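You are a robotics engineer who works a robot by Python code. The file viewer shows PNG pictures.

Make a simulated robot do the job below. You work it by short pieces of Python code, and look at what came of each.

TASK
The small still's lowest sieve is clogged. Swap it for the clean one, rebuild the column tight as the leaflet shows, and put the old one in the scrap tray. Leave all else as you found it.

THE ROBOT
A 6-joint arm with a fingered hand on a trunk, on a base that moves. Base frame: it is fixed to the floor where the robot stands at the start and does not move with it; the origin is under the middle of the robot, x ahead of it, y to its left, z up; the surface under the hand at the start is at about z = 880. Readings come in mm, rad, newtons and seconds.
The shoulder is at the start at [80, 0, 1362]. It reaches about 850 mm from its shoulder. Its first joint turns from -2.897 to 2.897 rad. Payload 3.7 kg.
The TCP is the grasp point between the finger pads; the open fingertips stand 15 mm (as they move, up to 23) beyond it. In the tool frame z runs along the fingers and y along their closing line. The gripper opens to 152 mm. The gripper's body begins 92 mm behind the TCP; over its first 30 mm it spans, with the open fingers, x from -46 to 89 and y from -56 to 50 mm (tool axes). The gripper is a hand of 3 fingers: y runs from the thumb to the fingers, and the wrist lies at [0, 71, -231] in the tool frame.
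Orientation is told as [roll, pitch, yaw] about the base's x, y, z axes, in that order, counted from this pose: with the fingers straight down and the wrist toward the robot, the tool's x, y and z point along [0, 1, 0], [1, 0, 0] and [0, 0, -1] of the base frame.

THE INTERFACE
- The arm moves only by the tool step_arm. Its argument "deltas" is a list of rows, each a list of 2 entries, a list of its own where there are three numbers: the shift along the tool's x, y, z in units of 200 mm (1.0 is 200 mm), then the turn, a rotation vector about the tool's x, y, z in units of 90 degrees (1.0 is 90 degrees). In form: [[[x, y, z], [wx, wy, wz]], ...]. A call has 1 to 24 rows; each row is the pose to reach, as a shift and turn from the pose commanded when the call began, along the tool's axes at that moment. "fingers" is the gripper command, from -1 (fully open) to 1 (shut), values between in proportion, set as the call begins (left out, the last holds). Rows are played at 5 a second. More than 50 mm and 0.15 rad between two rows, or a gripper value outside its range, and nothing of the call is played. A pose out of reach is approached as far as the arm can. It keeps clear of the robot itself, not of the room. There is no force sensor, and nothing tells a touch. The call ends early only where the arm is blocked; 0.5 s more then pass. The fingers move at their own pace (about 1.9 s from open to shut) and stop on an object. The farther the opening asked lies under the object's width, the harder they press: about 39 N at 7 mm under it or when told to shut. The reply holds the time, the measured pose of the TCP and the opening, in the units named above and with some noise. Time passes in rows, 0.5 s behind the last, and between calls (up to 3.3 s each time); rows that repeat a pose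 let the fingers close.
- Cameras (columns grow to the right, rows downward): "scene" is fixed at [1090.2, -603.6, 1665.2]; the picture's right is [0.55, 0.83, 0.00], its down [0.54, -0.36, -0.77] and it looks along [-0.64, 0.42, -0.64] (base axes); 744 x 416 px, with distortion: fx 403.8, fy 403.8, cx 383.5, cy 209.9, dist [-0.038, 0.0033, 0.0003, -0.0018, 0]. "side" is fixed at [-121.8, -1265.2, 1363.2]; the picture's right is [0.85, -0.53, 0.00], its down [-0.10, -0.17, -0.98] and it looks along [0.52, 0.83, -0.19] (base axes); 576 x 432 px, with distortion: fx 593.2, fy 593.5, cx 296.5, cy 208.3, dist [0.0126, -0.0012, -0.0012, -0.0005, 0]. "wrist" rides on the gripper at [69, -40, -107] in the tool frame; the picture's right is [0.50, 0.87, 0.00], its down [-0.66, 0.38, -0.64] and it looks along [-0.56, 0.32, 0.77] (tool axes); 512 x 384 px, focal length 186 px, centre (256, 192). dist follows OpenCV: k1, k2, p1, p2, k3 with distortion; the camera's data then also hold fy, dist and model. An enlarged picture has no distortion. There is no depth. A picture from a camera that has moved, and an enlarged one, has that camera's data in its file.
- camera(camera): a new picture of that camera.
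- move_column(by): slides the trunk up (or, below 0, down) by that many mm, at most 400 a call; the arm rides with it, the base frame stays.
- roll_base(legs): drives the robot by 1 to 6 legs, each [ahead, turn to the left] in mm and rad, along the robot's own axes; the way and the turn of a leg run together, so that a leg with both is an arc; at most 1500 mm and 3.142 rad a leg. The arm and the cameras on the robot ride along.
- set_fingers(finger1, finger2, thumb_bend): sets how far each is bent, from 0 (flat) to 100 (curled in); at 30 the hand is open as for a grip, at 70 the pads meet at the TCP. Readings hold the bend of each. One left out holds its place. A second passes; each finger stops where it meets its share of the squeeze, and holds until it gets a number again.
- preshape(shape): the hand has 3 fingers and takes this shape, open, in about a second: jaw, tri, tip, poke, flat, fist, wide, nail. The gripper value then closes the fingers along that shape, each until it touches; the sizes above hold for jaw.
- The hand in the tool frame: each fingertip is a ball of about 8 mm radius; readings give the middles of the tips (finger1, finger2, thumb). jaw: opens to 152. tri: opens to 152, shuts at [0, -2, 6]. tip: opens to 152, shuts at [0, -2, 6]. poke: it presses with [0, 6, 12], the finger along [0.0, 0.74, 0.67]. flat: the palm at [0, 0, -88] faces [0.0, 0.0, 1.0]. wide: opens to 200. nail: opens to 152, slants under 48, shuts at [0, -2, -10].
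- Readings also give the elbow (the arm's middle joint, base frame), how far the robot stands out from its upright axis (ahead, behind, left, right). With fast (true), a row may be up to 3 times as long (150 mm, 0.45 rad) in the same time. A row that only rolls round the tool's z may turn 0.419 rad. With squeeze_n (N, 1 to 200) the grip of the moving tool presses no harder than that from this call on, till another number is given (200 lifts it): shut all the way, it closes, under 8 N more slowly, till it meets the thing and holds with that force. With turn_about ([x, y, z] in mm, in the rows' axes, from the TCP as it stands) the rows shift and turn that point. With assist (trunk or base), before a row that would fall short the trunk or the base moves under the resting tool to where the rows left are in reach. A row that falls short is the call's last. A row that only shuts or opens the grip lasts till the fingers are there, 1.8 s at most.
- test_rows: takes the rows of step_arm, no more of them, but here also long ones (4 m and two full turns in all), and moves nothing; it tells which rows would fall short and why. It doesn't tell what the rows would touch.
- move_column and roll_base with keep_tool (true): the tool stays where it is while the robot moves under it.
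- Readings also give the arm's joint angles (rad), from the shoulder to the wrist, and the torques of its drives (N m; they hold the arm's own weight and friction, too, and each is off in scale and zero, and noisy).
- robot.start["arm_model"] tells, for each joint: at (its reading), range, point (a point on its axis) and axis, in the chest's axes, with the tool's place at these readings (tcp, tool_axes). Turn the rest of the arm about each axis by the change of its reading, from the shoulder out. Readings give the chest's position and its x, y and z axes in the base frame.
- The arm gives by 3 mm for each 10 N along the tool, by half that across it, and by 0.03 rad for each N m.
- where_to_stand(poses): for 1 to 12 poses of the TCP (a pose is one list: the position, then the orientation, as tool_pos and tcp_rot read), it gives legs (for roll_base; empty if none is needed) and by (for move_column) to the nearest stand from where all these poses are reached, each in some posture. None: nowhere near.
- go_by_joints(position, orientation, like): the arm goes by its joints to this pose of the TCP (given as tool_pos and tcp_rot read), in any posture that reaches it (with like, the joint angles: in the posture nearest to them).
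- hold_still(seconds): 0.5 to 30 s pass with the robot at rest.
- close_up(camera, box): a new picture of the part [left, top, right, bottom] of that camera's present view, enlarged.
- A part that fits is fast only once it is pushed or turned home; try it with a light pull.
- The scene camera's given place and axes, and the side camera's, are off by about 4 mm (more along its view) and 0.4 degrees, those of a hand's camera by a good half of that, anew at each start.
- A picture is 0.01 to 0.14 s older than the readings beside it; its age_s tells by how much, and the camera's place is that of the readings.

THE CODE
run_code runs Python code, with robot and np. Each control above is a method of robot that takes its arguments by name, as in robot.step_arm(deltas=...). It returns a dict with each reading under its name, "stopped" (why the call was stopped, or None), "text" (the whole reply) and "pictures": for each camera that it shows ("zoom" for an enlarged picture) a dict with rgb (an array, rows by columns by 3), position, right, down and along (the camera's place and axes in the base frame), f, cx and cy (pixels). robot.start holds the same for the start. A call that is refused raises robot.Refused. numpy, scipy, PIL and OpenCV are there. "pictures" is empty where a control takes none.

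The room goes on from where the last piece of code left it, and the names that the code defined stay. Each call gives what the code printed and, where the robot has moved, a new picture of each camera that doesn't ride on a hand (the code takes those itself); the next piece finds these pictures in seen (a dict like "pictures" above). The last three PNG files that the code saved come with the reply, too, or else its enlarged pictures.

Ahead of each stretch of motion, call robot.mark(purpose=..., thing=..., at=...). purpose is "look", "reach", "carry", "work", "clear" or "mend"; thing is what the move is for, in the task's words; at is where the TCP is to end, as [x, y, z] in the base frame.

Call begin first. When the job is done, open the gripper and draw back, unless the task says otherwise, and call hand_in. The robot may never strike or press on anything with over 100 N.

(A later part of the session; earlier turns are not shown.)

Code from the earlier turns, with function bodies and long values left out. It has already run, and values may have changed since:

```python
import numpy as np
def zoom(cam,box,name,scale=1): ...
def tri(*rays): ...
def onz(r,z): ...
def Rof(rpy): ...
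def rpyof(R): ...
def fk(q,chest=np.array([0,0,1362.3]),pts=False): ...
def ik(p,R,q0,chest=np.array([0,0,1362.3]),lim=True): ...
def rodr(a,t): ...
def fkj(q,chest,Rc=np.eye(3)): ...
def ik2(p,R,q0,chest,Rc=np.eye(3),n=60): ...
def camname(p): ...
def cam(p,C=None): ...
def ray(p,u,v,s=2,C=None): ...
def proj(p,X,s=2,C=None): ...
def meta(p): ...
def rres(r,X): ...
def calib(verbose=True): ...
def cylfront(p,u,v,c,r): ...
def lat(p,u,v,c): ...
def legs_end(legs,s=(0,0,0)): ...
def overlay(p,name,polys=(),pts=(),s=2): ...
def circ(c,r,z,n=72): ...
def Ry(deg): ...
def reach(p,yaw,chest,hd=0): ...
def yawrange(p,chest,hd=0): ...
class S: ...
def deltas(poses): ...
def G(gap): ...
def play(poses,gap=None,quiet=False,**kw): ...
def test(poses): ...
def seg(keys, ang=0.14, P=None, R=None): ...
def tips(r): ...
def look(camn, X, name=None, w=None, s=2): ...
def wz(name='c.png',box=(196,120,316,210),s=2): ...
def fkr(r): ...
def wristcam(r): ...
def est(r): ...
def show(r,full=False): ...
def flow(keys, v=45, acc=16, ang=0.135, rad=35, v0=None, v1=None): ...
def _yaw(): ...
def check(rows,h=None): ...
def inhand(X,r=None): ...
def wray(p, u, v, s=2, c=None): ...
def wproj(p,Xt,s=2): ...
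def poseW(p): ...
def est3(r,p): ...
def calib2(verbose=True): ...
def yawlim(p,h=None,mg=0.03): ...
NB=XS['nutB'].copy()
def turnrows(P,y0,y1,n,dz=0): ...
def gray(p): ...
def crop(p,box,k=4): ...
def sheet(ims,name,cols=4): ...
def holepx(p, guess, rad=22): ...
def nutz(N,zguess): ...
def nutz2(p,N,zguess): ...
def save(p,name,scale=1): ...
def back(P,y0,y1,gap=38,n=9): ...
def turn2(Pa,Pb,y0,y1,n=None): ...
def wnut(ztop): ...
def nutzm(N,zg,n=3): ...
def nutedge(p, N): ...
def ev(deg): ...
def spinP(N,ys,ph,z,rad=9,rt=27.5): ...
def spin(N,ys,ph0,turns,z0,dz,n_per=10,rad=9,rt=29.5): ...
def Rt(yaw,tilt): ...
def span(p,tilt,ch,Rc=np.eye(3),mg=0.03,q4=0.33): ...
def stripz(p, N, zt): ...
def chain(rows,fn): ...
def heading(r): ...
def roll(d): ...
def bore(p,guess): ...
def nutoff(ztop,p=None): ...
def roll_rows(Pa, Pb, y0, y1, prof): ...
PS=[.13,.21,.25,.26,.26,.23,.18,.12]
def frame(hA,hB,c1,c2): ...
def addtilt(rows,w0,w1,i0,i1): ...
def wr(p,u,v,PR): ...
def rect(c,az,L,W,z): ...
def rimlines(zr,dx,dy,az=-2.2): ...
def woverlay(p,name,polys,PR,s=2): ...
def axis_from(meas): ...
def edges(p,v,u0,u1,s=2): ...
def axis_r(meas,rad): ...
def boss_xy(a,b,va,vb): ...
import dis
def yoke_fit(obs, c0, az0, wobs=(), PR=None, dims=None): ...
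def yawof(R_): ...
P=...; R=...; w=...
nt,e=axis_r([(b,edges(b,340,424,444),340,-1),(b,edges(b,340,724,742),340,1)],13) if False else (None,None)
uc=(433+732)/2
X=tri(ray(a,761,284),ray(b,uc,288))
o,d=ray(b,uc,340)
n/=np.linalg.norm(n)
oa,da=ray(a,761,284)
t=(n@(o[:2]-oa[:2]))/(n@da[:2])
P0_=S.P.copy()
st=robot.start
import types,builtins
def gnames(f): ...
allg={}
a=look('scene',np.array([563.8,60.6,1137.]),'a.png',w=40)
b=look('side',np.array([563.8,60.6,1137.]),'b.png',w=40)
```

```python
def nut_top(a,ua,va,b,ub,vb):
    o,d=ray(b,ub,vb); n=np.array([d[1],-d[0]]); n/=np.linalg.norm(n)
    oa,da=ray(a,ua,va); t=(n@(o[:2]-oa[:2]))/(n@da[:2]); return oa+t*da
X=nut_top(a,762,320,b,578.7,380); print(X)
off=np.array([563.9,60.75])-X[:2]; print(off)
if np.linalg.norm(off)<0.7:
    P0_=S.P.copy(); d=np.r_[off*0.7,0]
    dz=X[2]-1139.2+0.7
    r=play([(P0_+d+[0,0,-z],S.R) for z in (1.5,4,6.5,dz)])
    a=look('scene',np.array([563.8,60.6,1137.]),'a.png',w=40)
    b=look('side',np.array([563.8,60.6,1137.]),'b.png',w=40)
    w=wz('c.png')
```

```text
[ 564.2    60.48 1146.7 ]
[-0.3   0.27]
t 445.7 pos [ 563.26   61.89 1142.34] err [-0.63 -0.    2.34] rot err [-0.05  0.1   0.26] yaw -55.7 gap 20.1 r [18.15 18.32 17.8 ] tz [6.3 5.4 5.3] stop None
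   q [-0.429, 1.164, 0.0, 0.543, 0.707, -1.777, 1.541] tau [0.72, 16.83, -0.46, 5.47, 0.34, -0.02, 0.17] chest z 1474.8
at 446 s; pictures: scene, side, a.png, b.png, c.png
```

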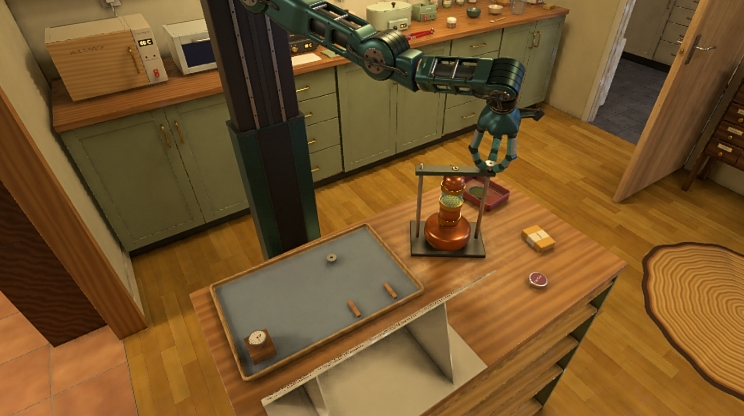

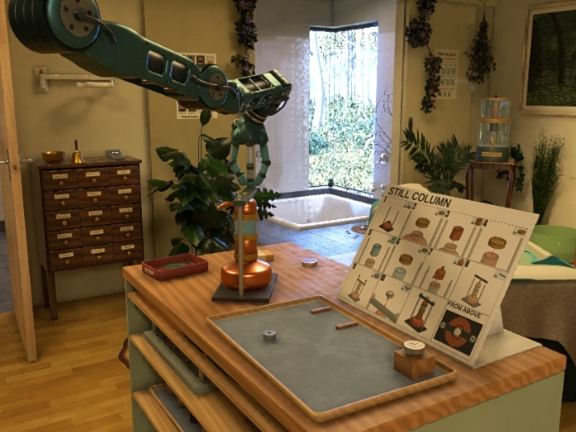

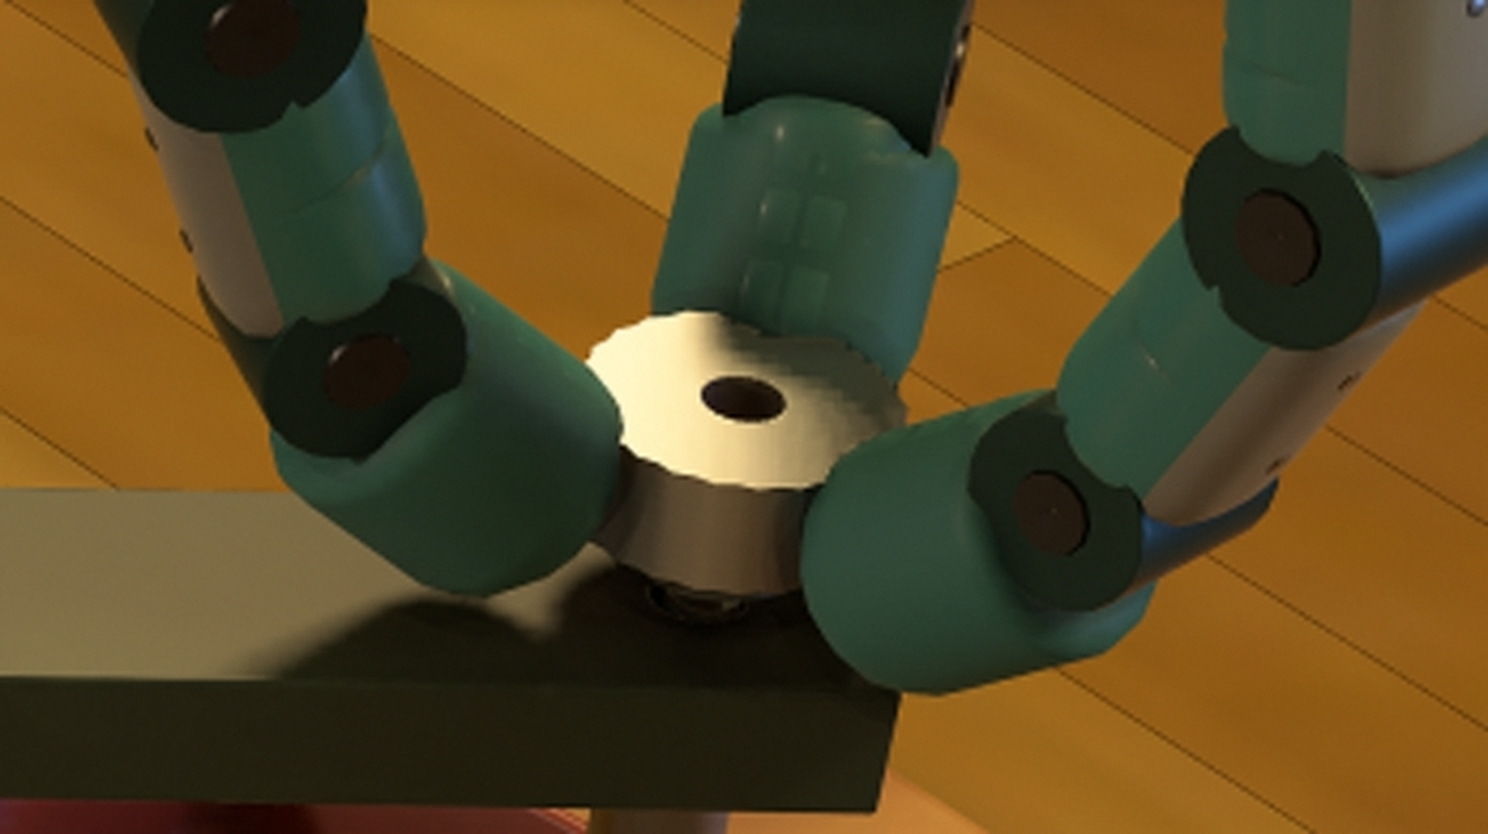

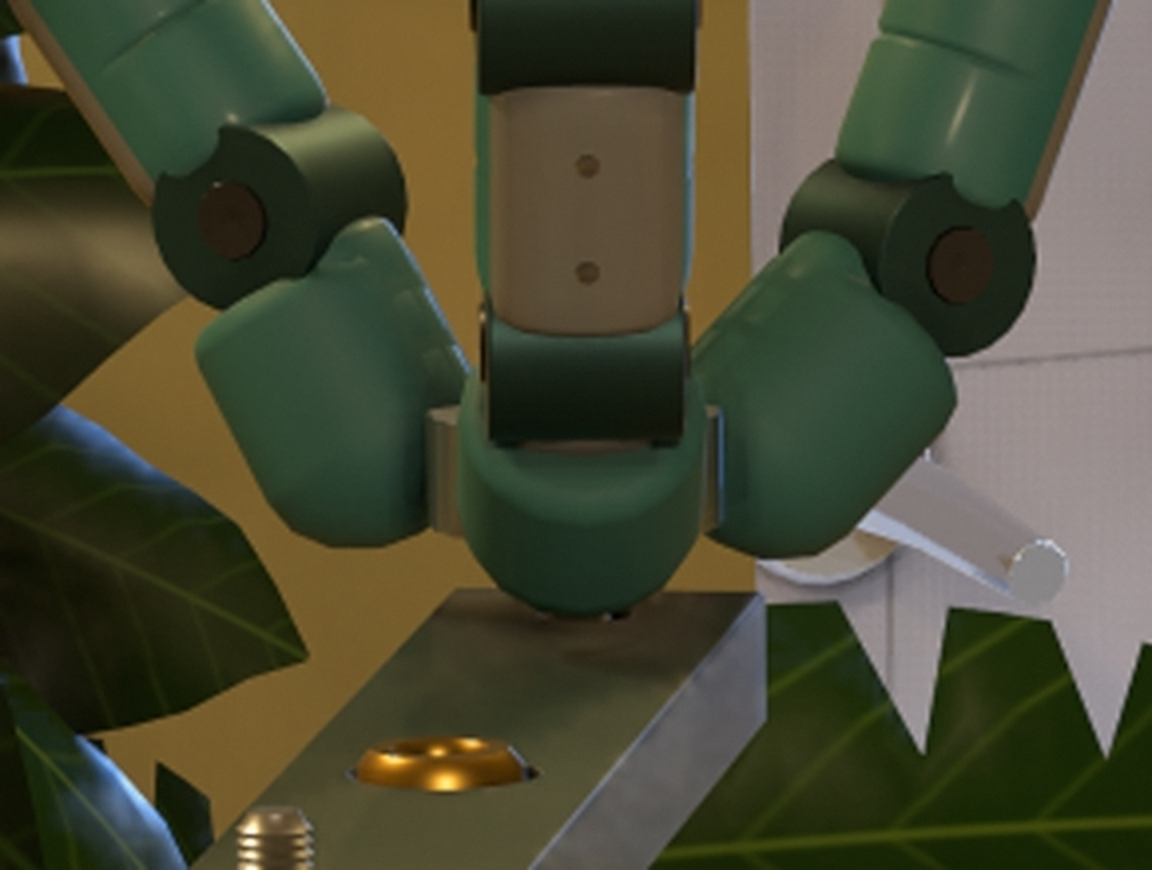

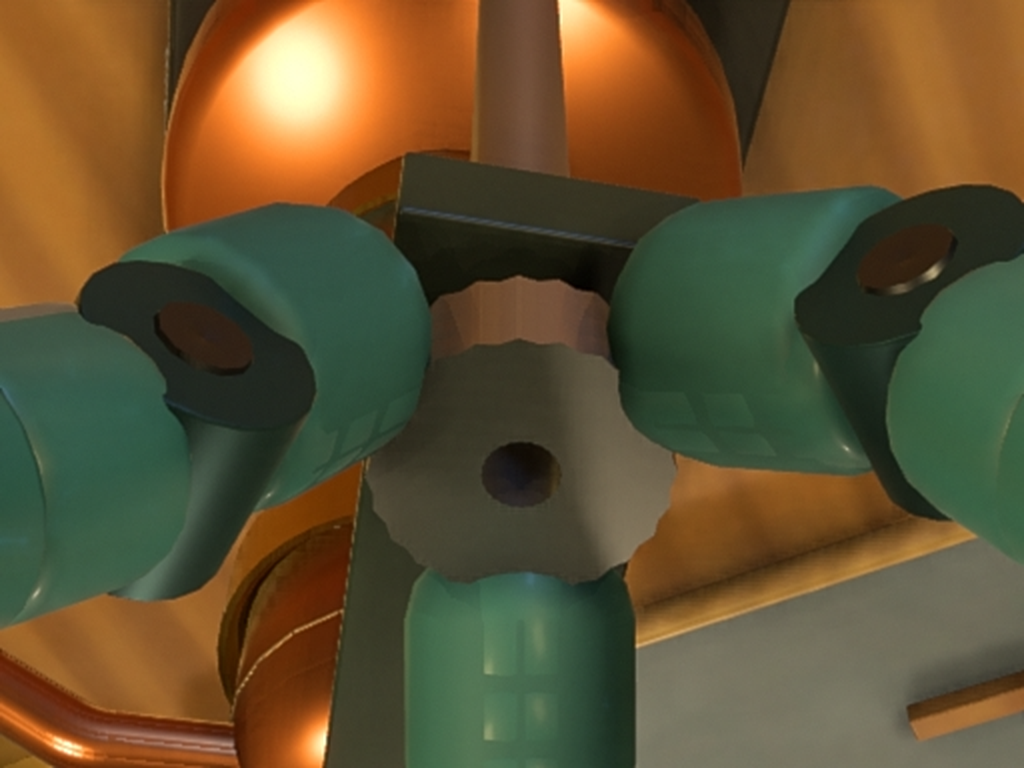

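```python
print(nut_top(a,743,399,b,574.5,465))
PRET=[0.13,0.27,0.33,0.33,0.27,0.13]
def boreZ(N,zg,name=None):
    p=look('scene',np.array([N[0],N[1],1137.]),name,w=40)
    u,v=np.ravel(proj(p,np.array([[N[0],N[1],zg]]),1))
    g=p['rgb'].astype(float).mean(2)
    import cv2
    u0,v0=int(u),int(v); sub=g[v0-24:v0+25,u0-36:u0+37]
    lo=np.percentile(sub,3); hi=np.percentile(sub,45); 
    m=(sub<lo+0.45*(hi-lo)).astype(np.uint8)
    n,lab,stt,cen=cv2.connectedComponentsWithStats(m)
    k=min(range(1,n),key=lambda i:np.hypot(*(cen[i]-[36,24]))+ (100 if stt[i,4]<150 else 0))
    cu,cv=cen[k]+[u0-36+0.5,v0-24+0.5]
    o,d=ray(p,2*cu,2*cv); t=((np.array(N[:2])-o[:2])@d[:2])/(d[:2]@d[:2]); X=o+t*d
    return round(X[2],2),round(float(np.linalg.norm(X[:2]-N[:2])),2),int(stt[k,4])
NBx=np.array([563.9,60.75])
print(boreZ(NBx,1139.2))
robot.mark(purpose="work",thing="first knurled nut",at=[563.8,60.6,1139.5])
Pa=S.P.copy(); print(Pa)
Pe=np.array([563.8,61.6,Pa[2]+0.3])
rows=roll_rows(Pa,Pe,-56,-137.5,PS); print(check(rows))
r=play(rows)
print(nutzm(NB,1139.0))
a=look('scene',np.array([563.8,60.6,1137.]),'a.png',w=40)
b=look('side',np.array([563.8,60.6,1137.]),'b.png',w=40)
w=wz('c.png')
```

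```text
[ 563.76   60.64 1138.96]
(np.float64(1138.96), 0.1, 685)
[ 563.89   61.89 1140.  ]
rows 8 bad [] margin 0.04 q end [-0.52  0.81  0.    1.3   0.13 -1.42  2.96]
True
t 447.8 pos [ 563.63   61.61 1142.4 ] err [-0.17  0.01  2.1 ] rot err [ 0.17  0.04 -0.11] yaw -137.6 gap 20.2 r [18.15 18.32 16.7 ] tz [6.3 5.4 6. ] stop None
   q [-0.524, 0.815, 0.0, 1.307, 0.133, -1.433, 2.967] tau [-0.9, 16.58, -0.35, 4.35, 0.16, 0.14, 0.23] chest z 1474.8
1136.2596010485074
at 448 s; pictures: scene, side, a.png, b.png, c.png
```

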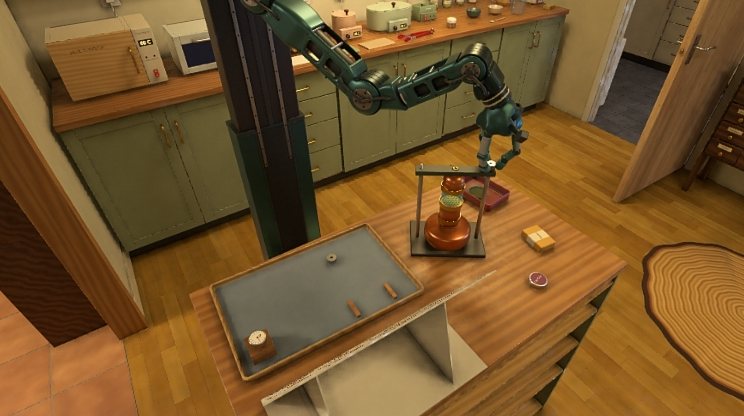

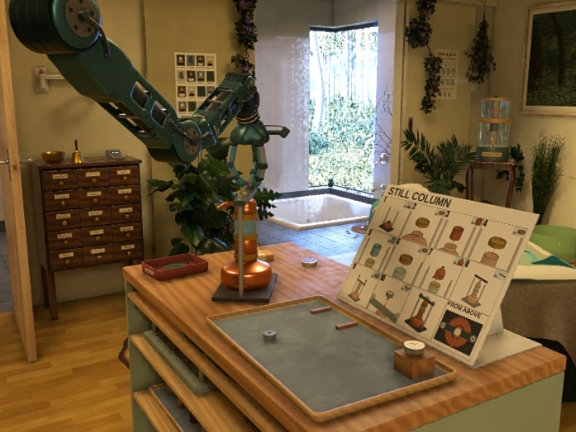

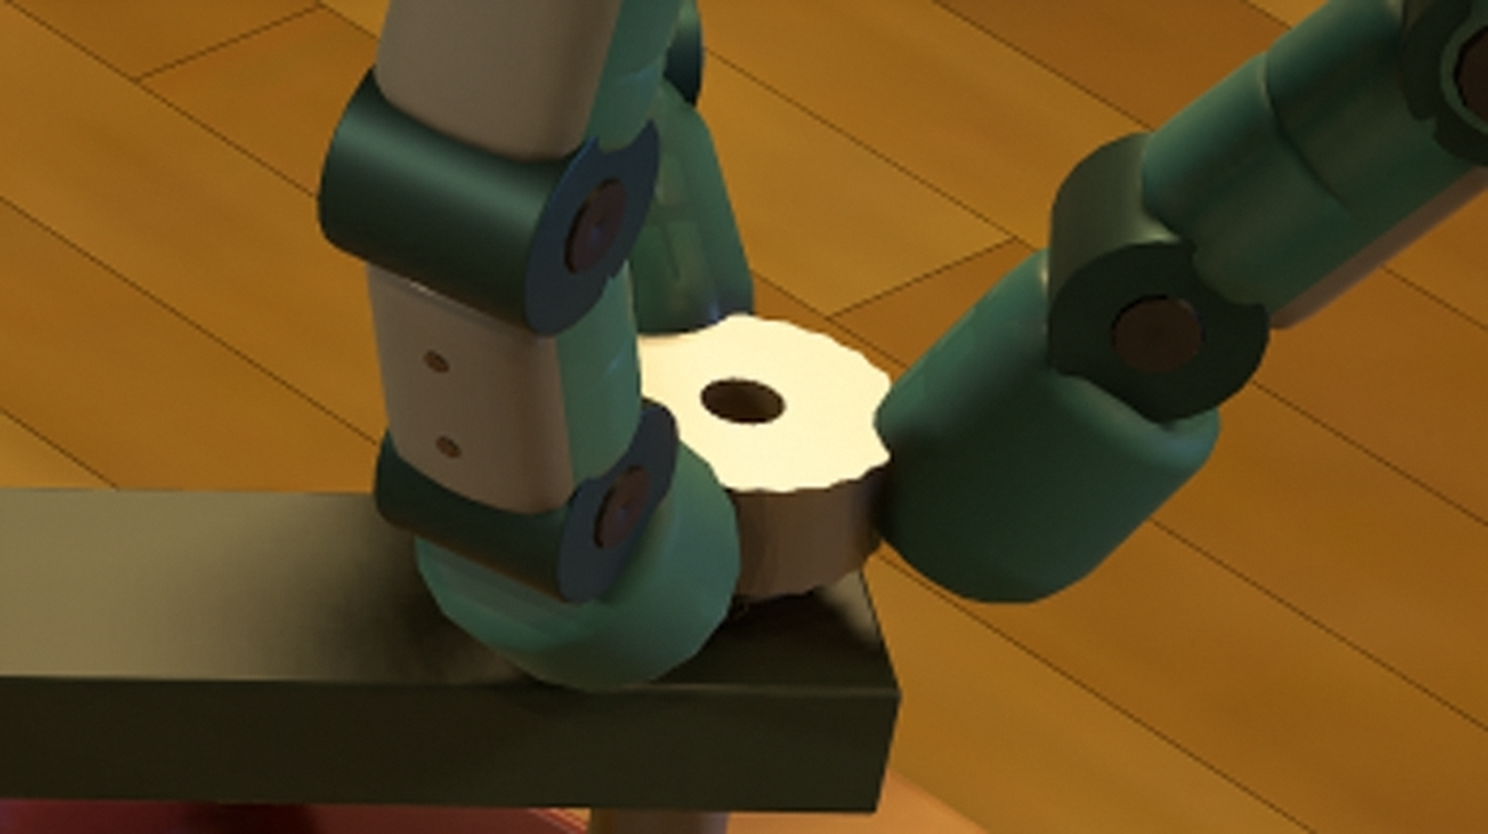

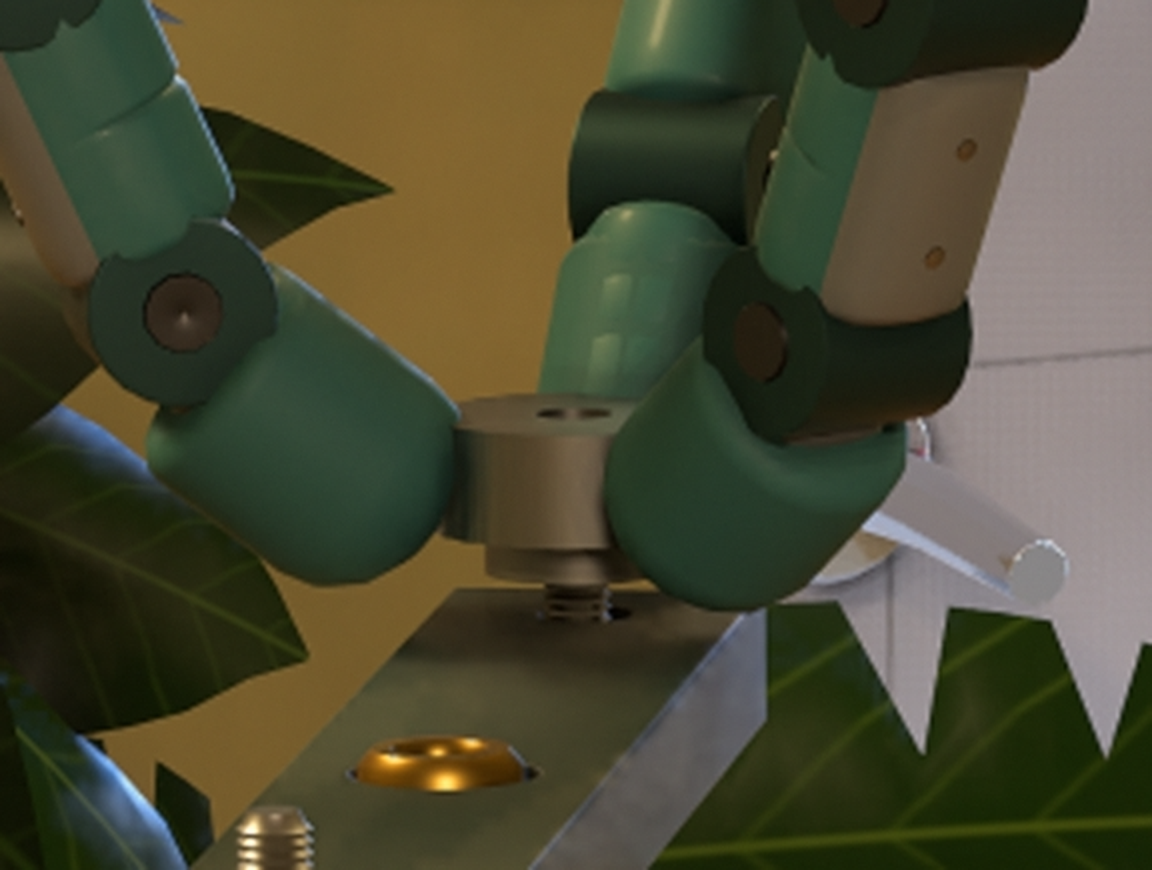

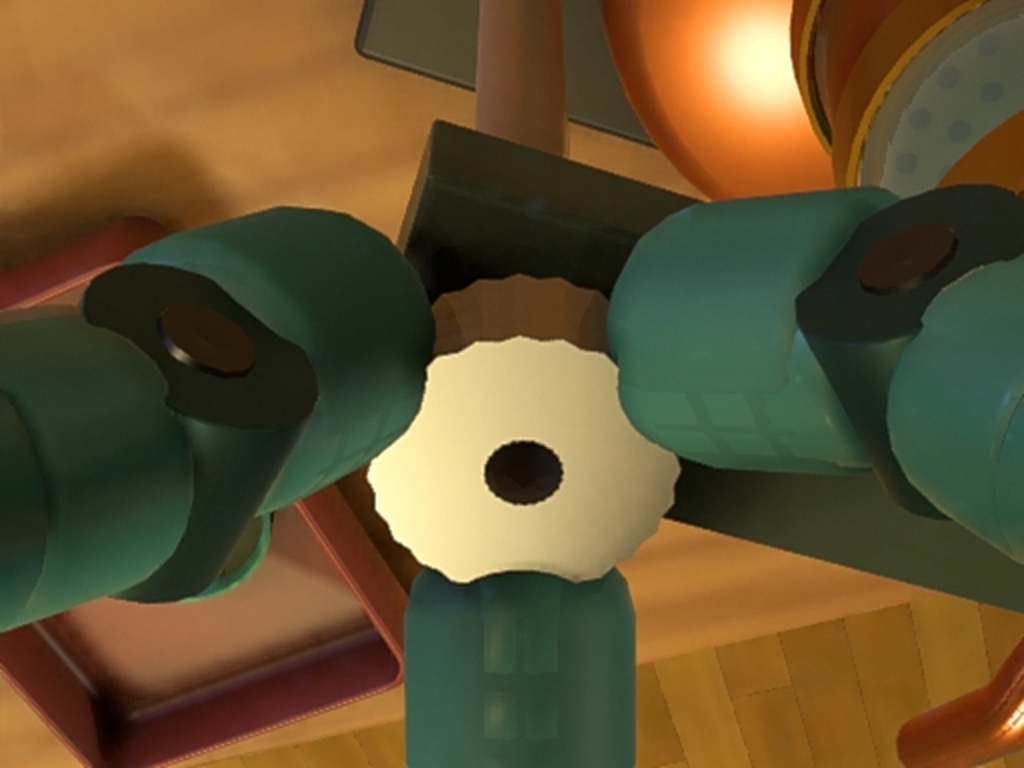

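```python
zB=[boreZ(NBx,1138.8)]; print(zB)
def cycle(Nx,ztop,xa,xe,y0,y1,sq=20,dz=3.0,zmin=None):
    # open + turn back, then close + tighten
    za=ztop+dz
    if zmin is not None: za=max(za,zmin)
    r1=play([(S.P,S.R)]+roll_rows(S.P,np.r_[xa,za],y1,y0,PRET),gap=37,quiet=True)
    if r1['stopped']: return r1,None,None
    off,Pact=nutoff(ztop)
    r2=play([(S.P,S.R)]+roll_rows(S.P,np.r_[xe,za-0.5],y0,y1,PS),gap=0,quiet=True,squeeze_n=sq)
    z=boreZ(Nx,ztop-0.2)
    print('t %.1f'%r2['t'],'open z %.1f'%Pact[2],'off',np.round(off,1),'| end',r2['tool_pos'],'yaw %.1f'%np.degrees(r2['tcp_rot'][2]),'gap',r2['finger_gap'],'tau',r2['joint torques'][1],r2['joint torques'][-1],'nut',z,r2['stopped'])
    return r2,z,off
zt=zB[-1][0]
for i in range(4):
    r,z,off=cycle(NBx,zt,[564.0,61.6],[563.8,61.6],-55,-137.5)
    if r['stopped'] or z is None: break
    zB.append(z); zt=z[0]
b=look('side',np.array([563.8,60.6,1137.]),'b.png',w=40)
```

```text
[(np.float64(1138.71), 0.17, 718)]
t 453.5 open z 1143.7 off [ 1.1 -0.9] | end [564.3, 62.0, 1143.3] yaw -137.3 gap 22.4 tau 16.38 0.33 nut (np.float64(1138.49), 0.18, 719) None
t 459.5 open z 1142.8 off [ 1.1 -0.2] | end [564.1, 62.5, 1142.0] yaw -137.5 gap 23.0 tau 17.8 0.35 nut (np.float64(1138.24), 0.17, 716) None
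t 465.5 open z 1142.5 off [ 1.2 -0. ] | end [563.9, 62.0, 1141.2] yaw -137.5 gap 24.0 tau 17.43 0.28 nut (np.float64(1138.02), 0.18, 716) None
t 471.4 open z 1143.2 off [ 0.8 -0.5] | end [565.3, 60.5, 1141.8] yaw -137.4 gap 21.6 tau 16.72 0.4 nut (np.float64(1137.8), 0.17, 713) None
at 471 s; pictures: scene, side, b.png
```

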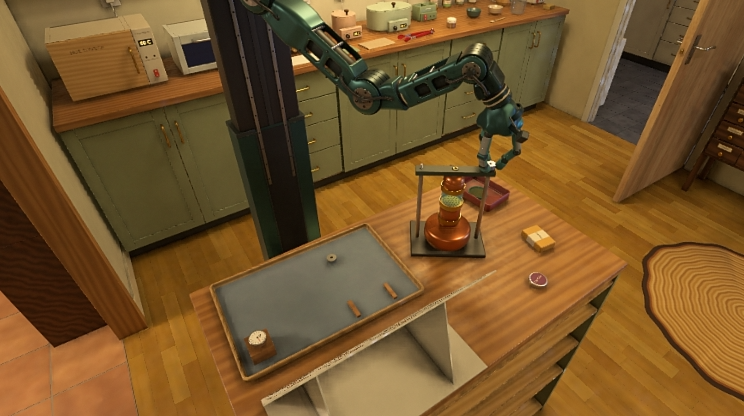

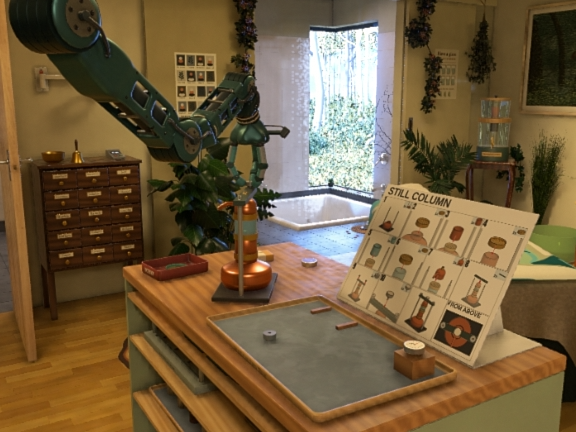

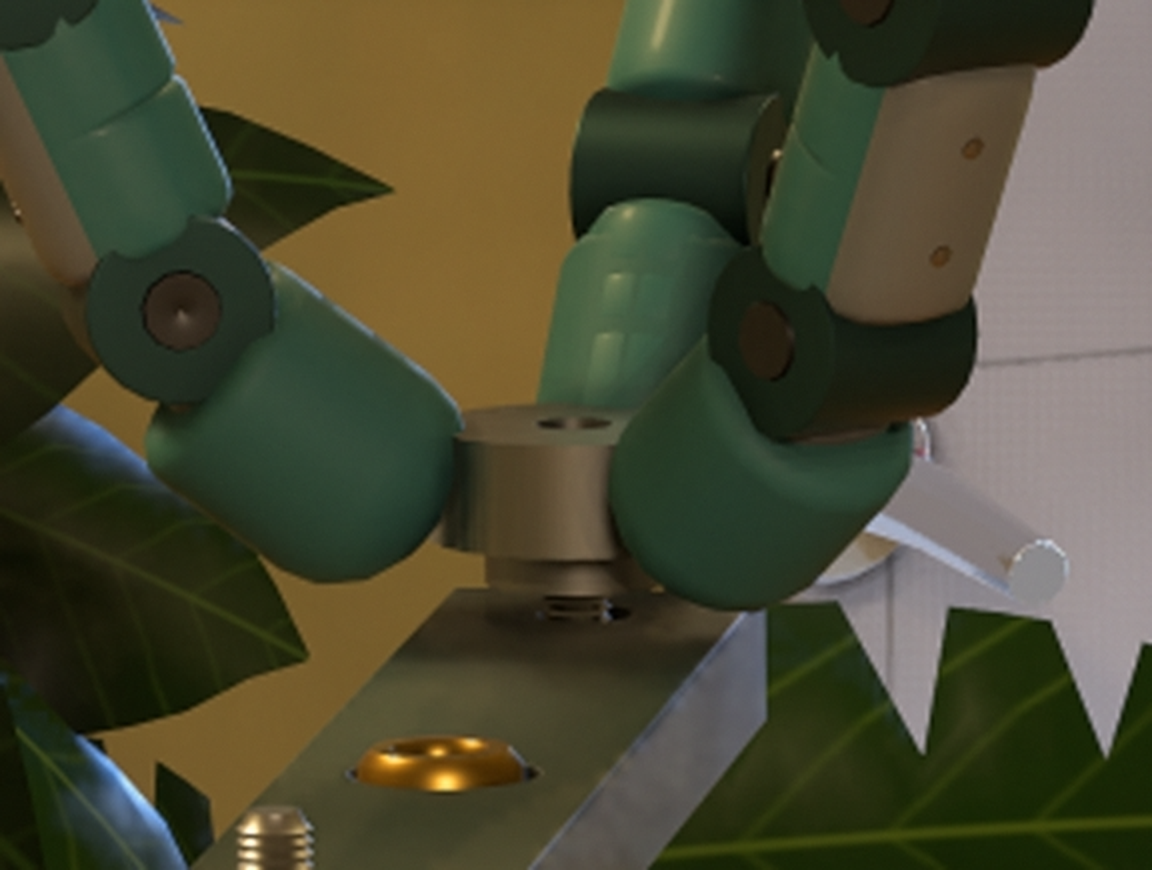

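```python
for i in range(11):
    r,z,off=cycle(NBx,zt,[564.7,61.3],[563.8,61.6],-55,-137.5,zmin=1138.9)
    if r['stopped'] or z is None: break
    zB.append(z); dzz=zt-z[0]; zt=z[0]
    if dzz<0.14 or zt<1135.45: break
b=look('side',np.array([563.8,60.6,1137.]),'b.png',w=40)
a=look('scene',np.array([563.8,60.6,1137.]),'a.png',w=40)
```

```text
t 477.4 open z 1143.0 off [ 1.2 -0.1] | end [563.0, 61.7, 1141.6] yaw -137.5 gap 21.6 tau 16.64 0.35 nut (np.float64(1137.55), 0.17, 717) None
t 483.3 open z 1142.2 off [ 0.9 -0. ] | end [563.8, 62.0, 1142.2] yaw -137.3 gap 21.1 tau 16.9 0.32 nut (np.float64(1137.33), 0.17, 722) None
t 489.1 open z 1143.3 off [ 0.4 -1.3] | end [562.9, 61.5, 1140.5] yaw -137.6 gap 21.8 tau 17.0 0.33 nut (np.float64(1137.12), 0.16, 715) None
t 494.8 open z 1142.5 off [1.6 0.1] | end [564.0, 63.2, 1140.4] yaw -137.5 gap 21.3 tau 17.41 0.02 nut (np.float64(1136.89), 0.17, 725) None
t 500.8 open z 1141.9 off [1.  0.3] | end [563.1, 62.4, 1141.9] yaw -137.7 gap 20.9 tau 16.77 0.2 nut (np.float64(1136.64), 0.18, 717) None
t 507.4 open z 1141.3 off [ 1.3 -0. ] | end [562.5, 62.9, 1139.9] yaw -137.5 gap 20.7 tau 17.52 0.18 nut (np.float64(1136.42), 0.17, 719) None
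t 513.4 open z 1142.0 off [1.2 0.8] | end [562.7, 61.1, 1140.0] yaw -137.2 gap 22.6 tau 17.93 0.16 nut (np.float64(1136.21), 0.18, 713) None
t 520.0 open z 1140.1 off [ 0.6 -0.3] | end [563.5, 61.4, 1139.3] yaw -137.9 gap 21.7 tau 16.88 0.43 nut (np.float64(1135.97), 0.17, 721) None
t 525.7 open z 1139.9 off [1.6 0. ] | end [564.1, 61.4, 1139.5] yaw -137.6 gap 22.9 tau 17.37 0.33 nut (np.float64(1135.74), 0.17, 722) None
t 531.4 open z 1141.5 off [ 0.5 -0.6] | end [562.7, 62.1, 1139.3] yaw -137.4 gap 20.6 tau 15.67 0.1 nut (np.float64(1135.48), 0.16, 722) None
t 537.2 open z 1140.9 off [ 1.2 -1.1] | end [565.2, 61.2, 1138.5] yaw -137.5 gap 21.3 tau 17.15 0.38 nut (np.float64(1135.28), 0.17, 719) None
at 537 s; pictures: scene, side, b.png, a.png
```

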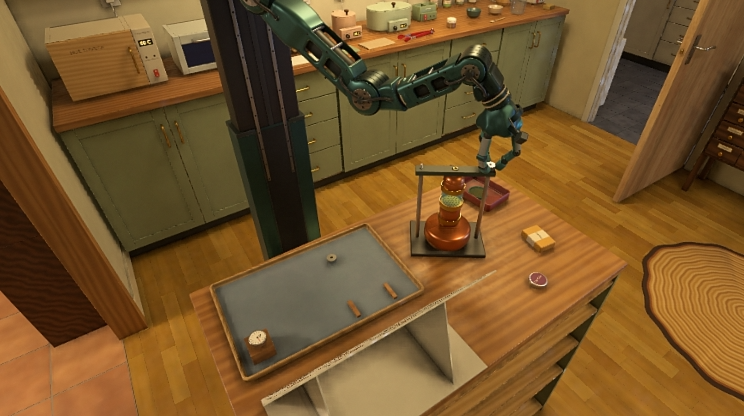

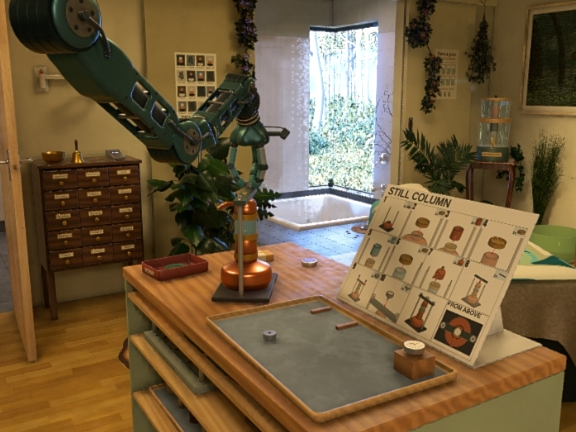

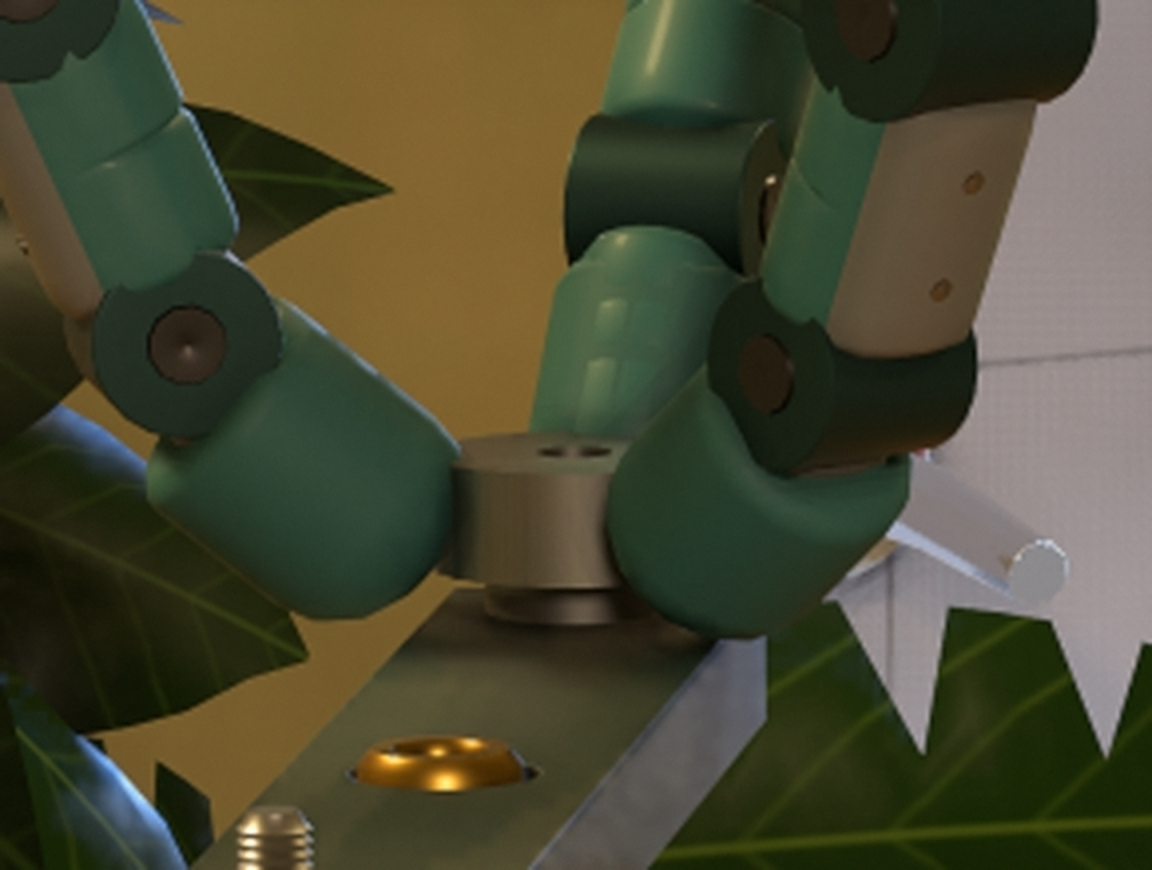

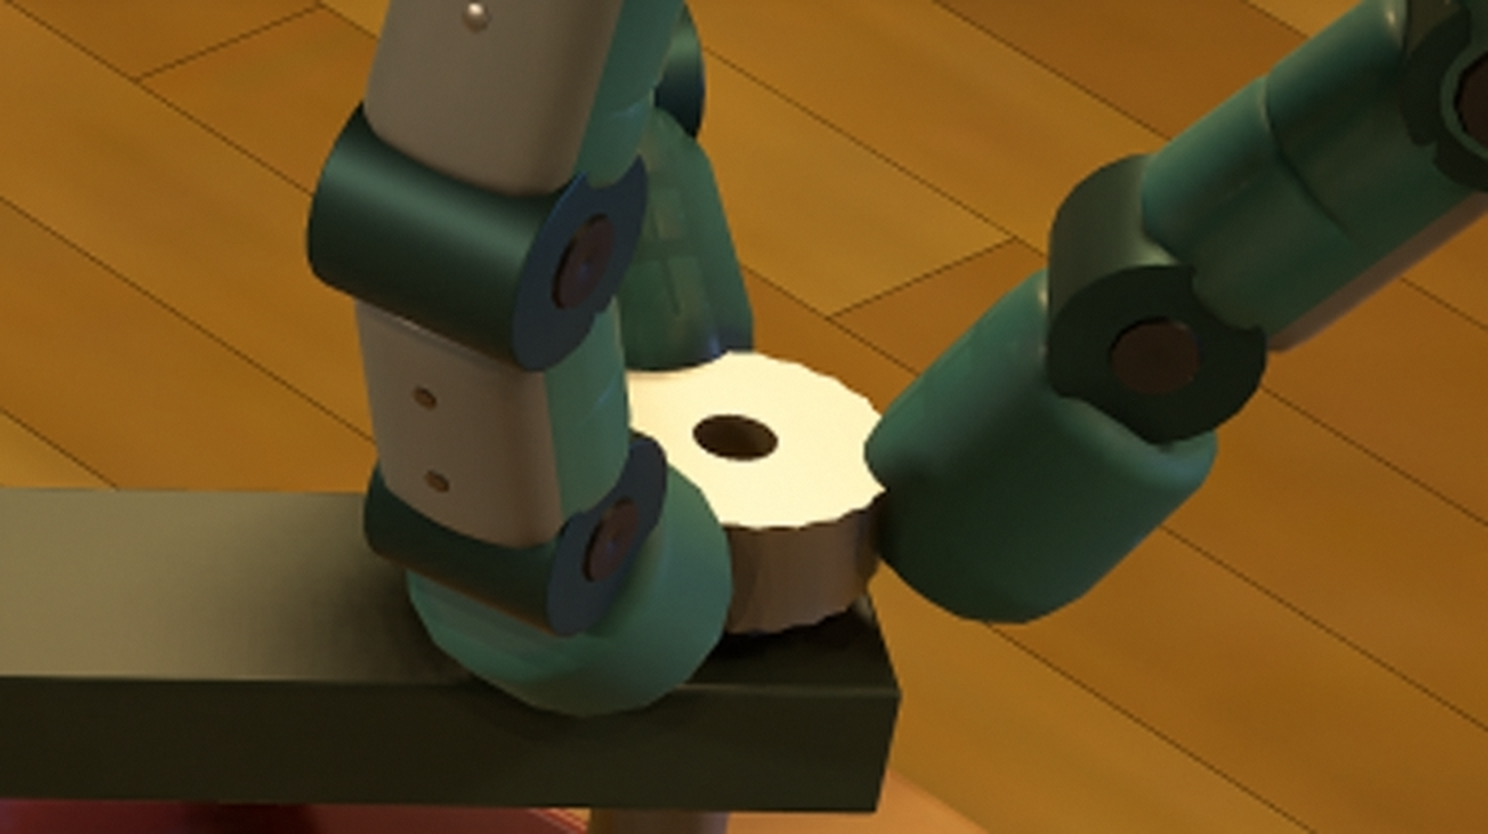

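```python
r,z,off=cycle(NBx,zt,[565.0,61.3],[563.8,61.6],-55,-137.5,zmin=1138.9,sq=24)
zB.append(z); zt=z[0]
print(r['joint torques'],r['fingertips'])
b=look('side',np.array([563.8,60.6,1137.]),'b.png',w=40)
w=wz('c.png')
```

```text
t 543.0 open z 1141.1 off [ 1.  -0.9] | end [564.6, 61.9, 1140.0] yaw -137.3 gap 19.4 tau 15.41 0.35 nut (np.float64(1135.06), 0.16, 717) None
[-0.33, 15.41, -0.4, 5.66, 0.44, 0.21, 0.35] [[15.6, 8.6, 6.2], [-15.5, 8.7, 5.8], [0.8, -17.3, 5.9]]
at 543 s; pictures: scene, side, b.png, c.png
```

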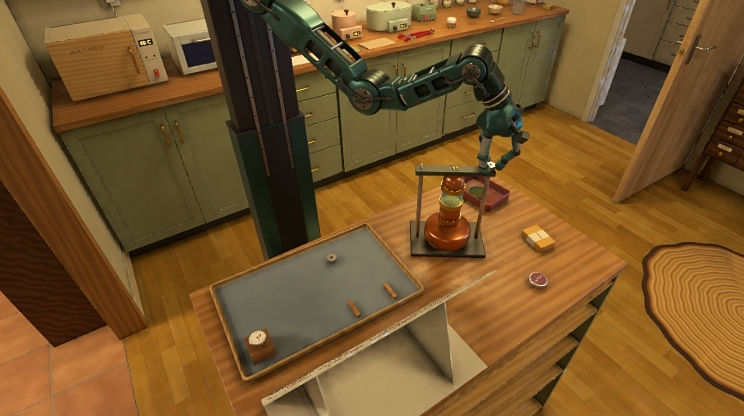

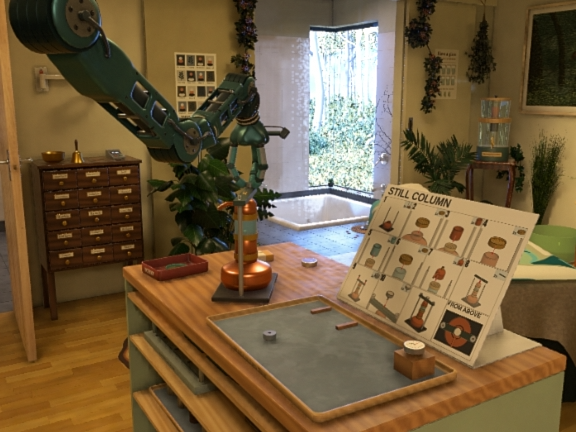

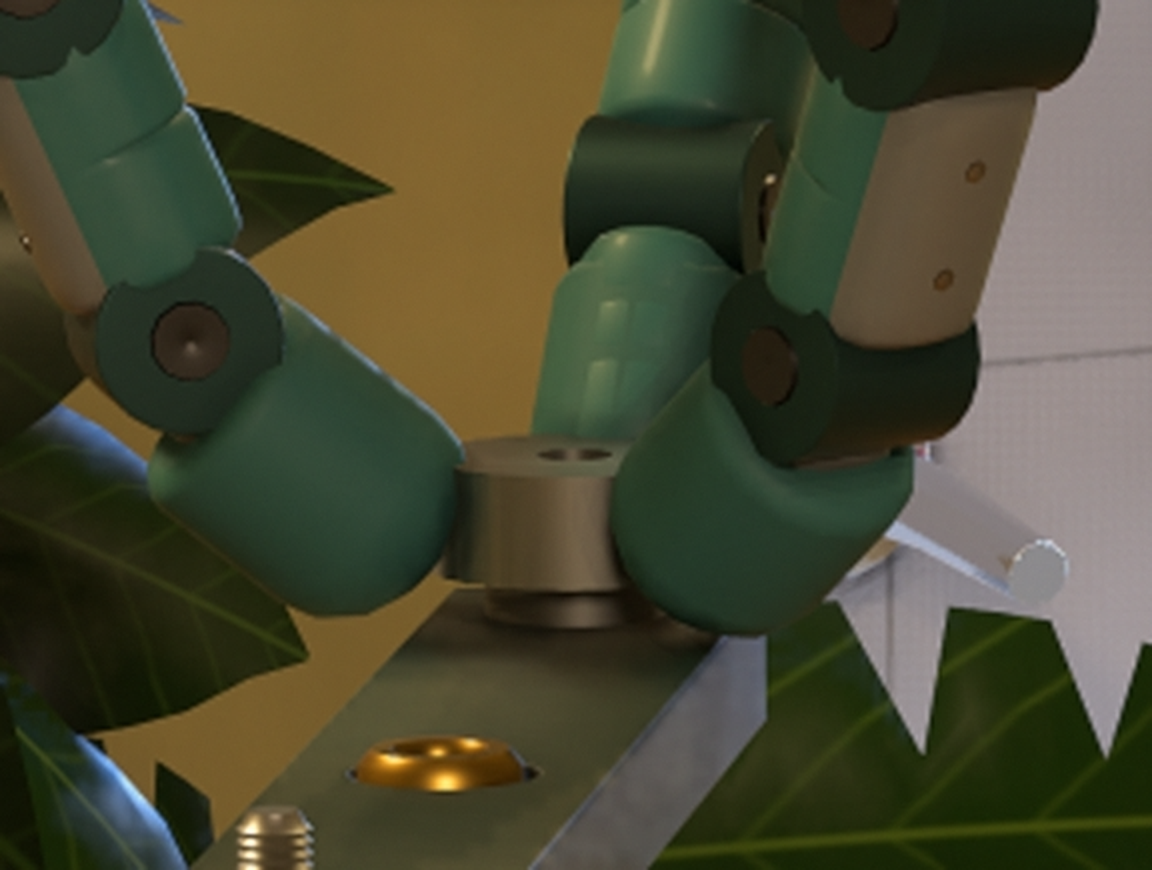

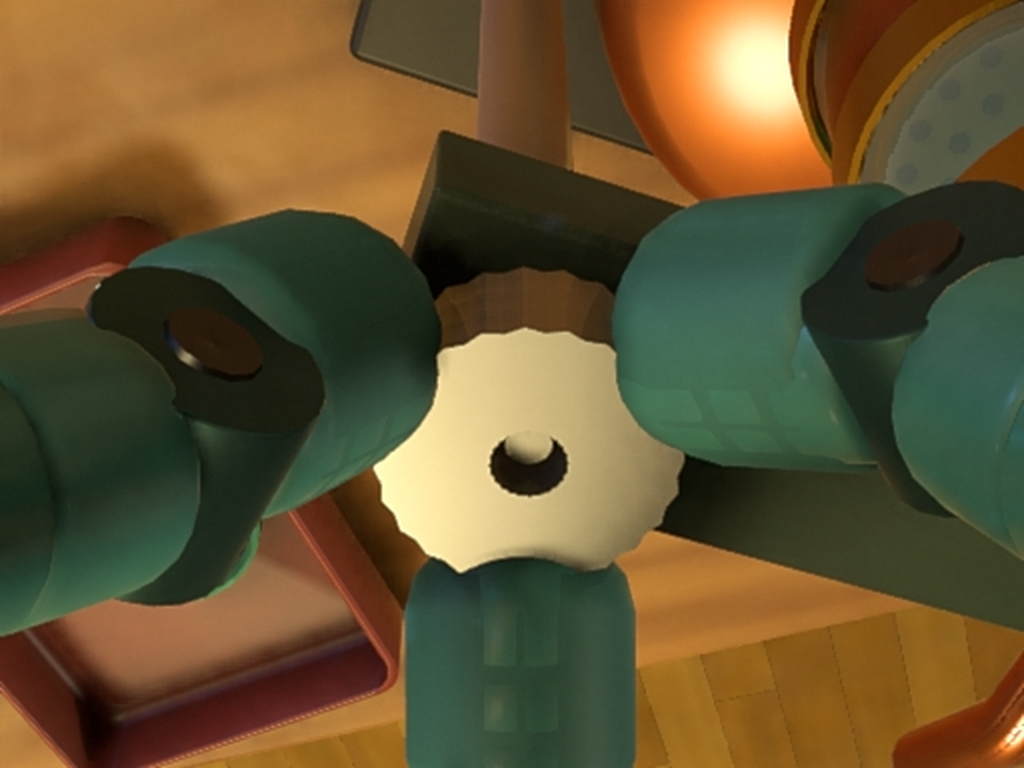

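```python
r1=play([(S.P,S.R)]+roll_rows(S.P,np.array([565.3,61.0,1138.6]),-137.5,-55,PRET),gap=37)
print(nutoff(zt))
r=play([(S.P,S.R)]+roll_rows(S.P,np.array([564.3,61.4,1138.4]),-55,-110,[0.12,0.16,0.17,0.16,0.14,0.11,0.08]),gap=0,squeeze_n=34)
print(r['fingertips'])
a=look('scene',np.array([563.8,60.6,1137.]),'a.png',w=40)
b=look('side',np.array([563.8,60.6,1137.]),'b.png',w=40)
w=wz('c.png')
try: print(boreZ(NBx,zt-0.1))
except Exception as e: print(e)
```

```text
t 545.7 pos [ 563.86   61.59 1139.89] err [-1.44  0.59  1.29] rot err [0.03 0.36 0.14] yaw -54.9 gap 37.5 r [26.09 25.9  27.4 ] tz [6.1 5.9 6.3] stop None
   q [-0.429, 1.175, 0.0, 0.51, 0.705, -1.773, 1.517] tau [1.06, 19.45, -0.45, 5.31, 0.47, 0.04, 0.18] chest z 1474.3
(array([ 0.66, -0.22]), array([ 563.56,   61.46, 1140.01]))
t 549.1 pos [ 563.88   62.05 1138.63] err [-0.42  0.65  0.23] rot err [-0.05  0.2   0.46] yaw -109.5 gap 23.0 r [17.79 17.44 16.9 ] tz [5.  5.  5.1] stop None
   q [-0.466, 0.864, 0.0, 1.189, 0.456, -1.513, 2.492] tau [0.77, 20.07, -0.57, 6.69, 0.28, 0.71, 0.15] chest z 1474.3
[[15.4, 8.9, 5.0], [-15.0, 8.9, 5.0], [-0.1, -16.9, 5.1]]
(np.float64(1138.31), 0.31, 1024)
at 549 s; pictures: scene, side, a.png, b.png, c.png
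```

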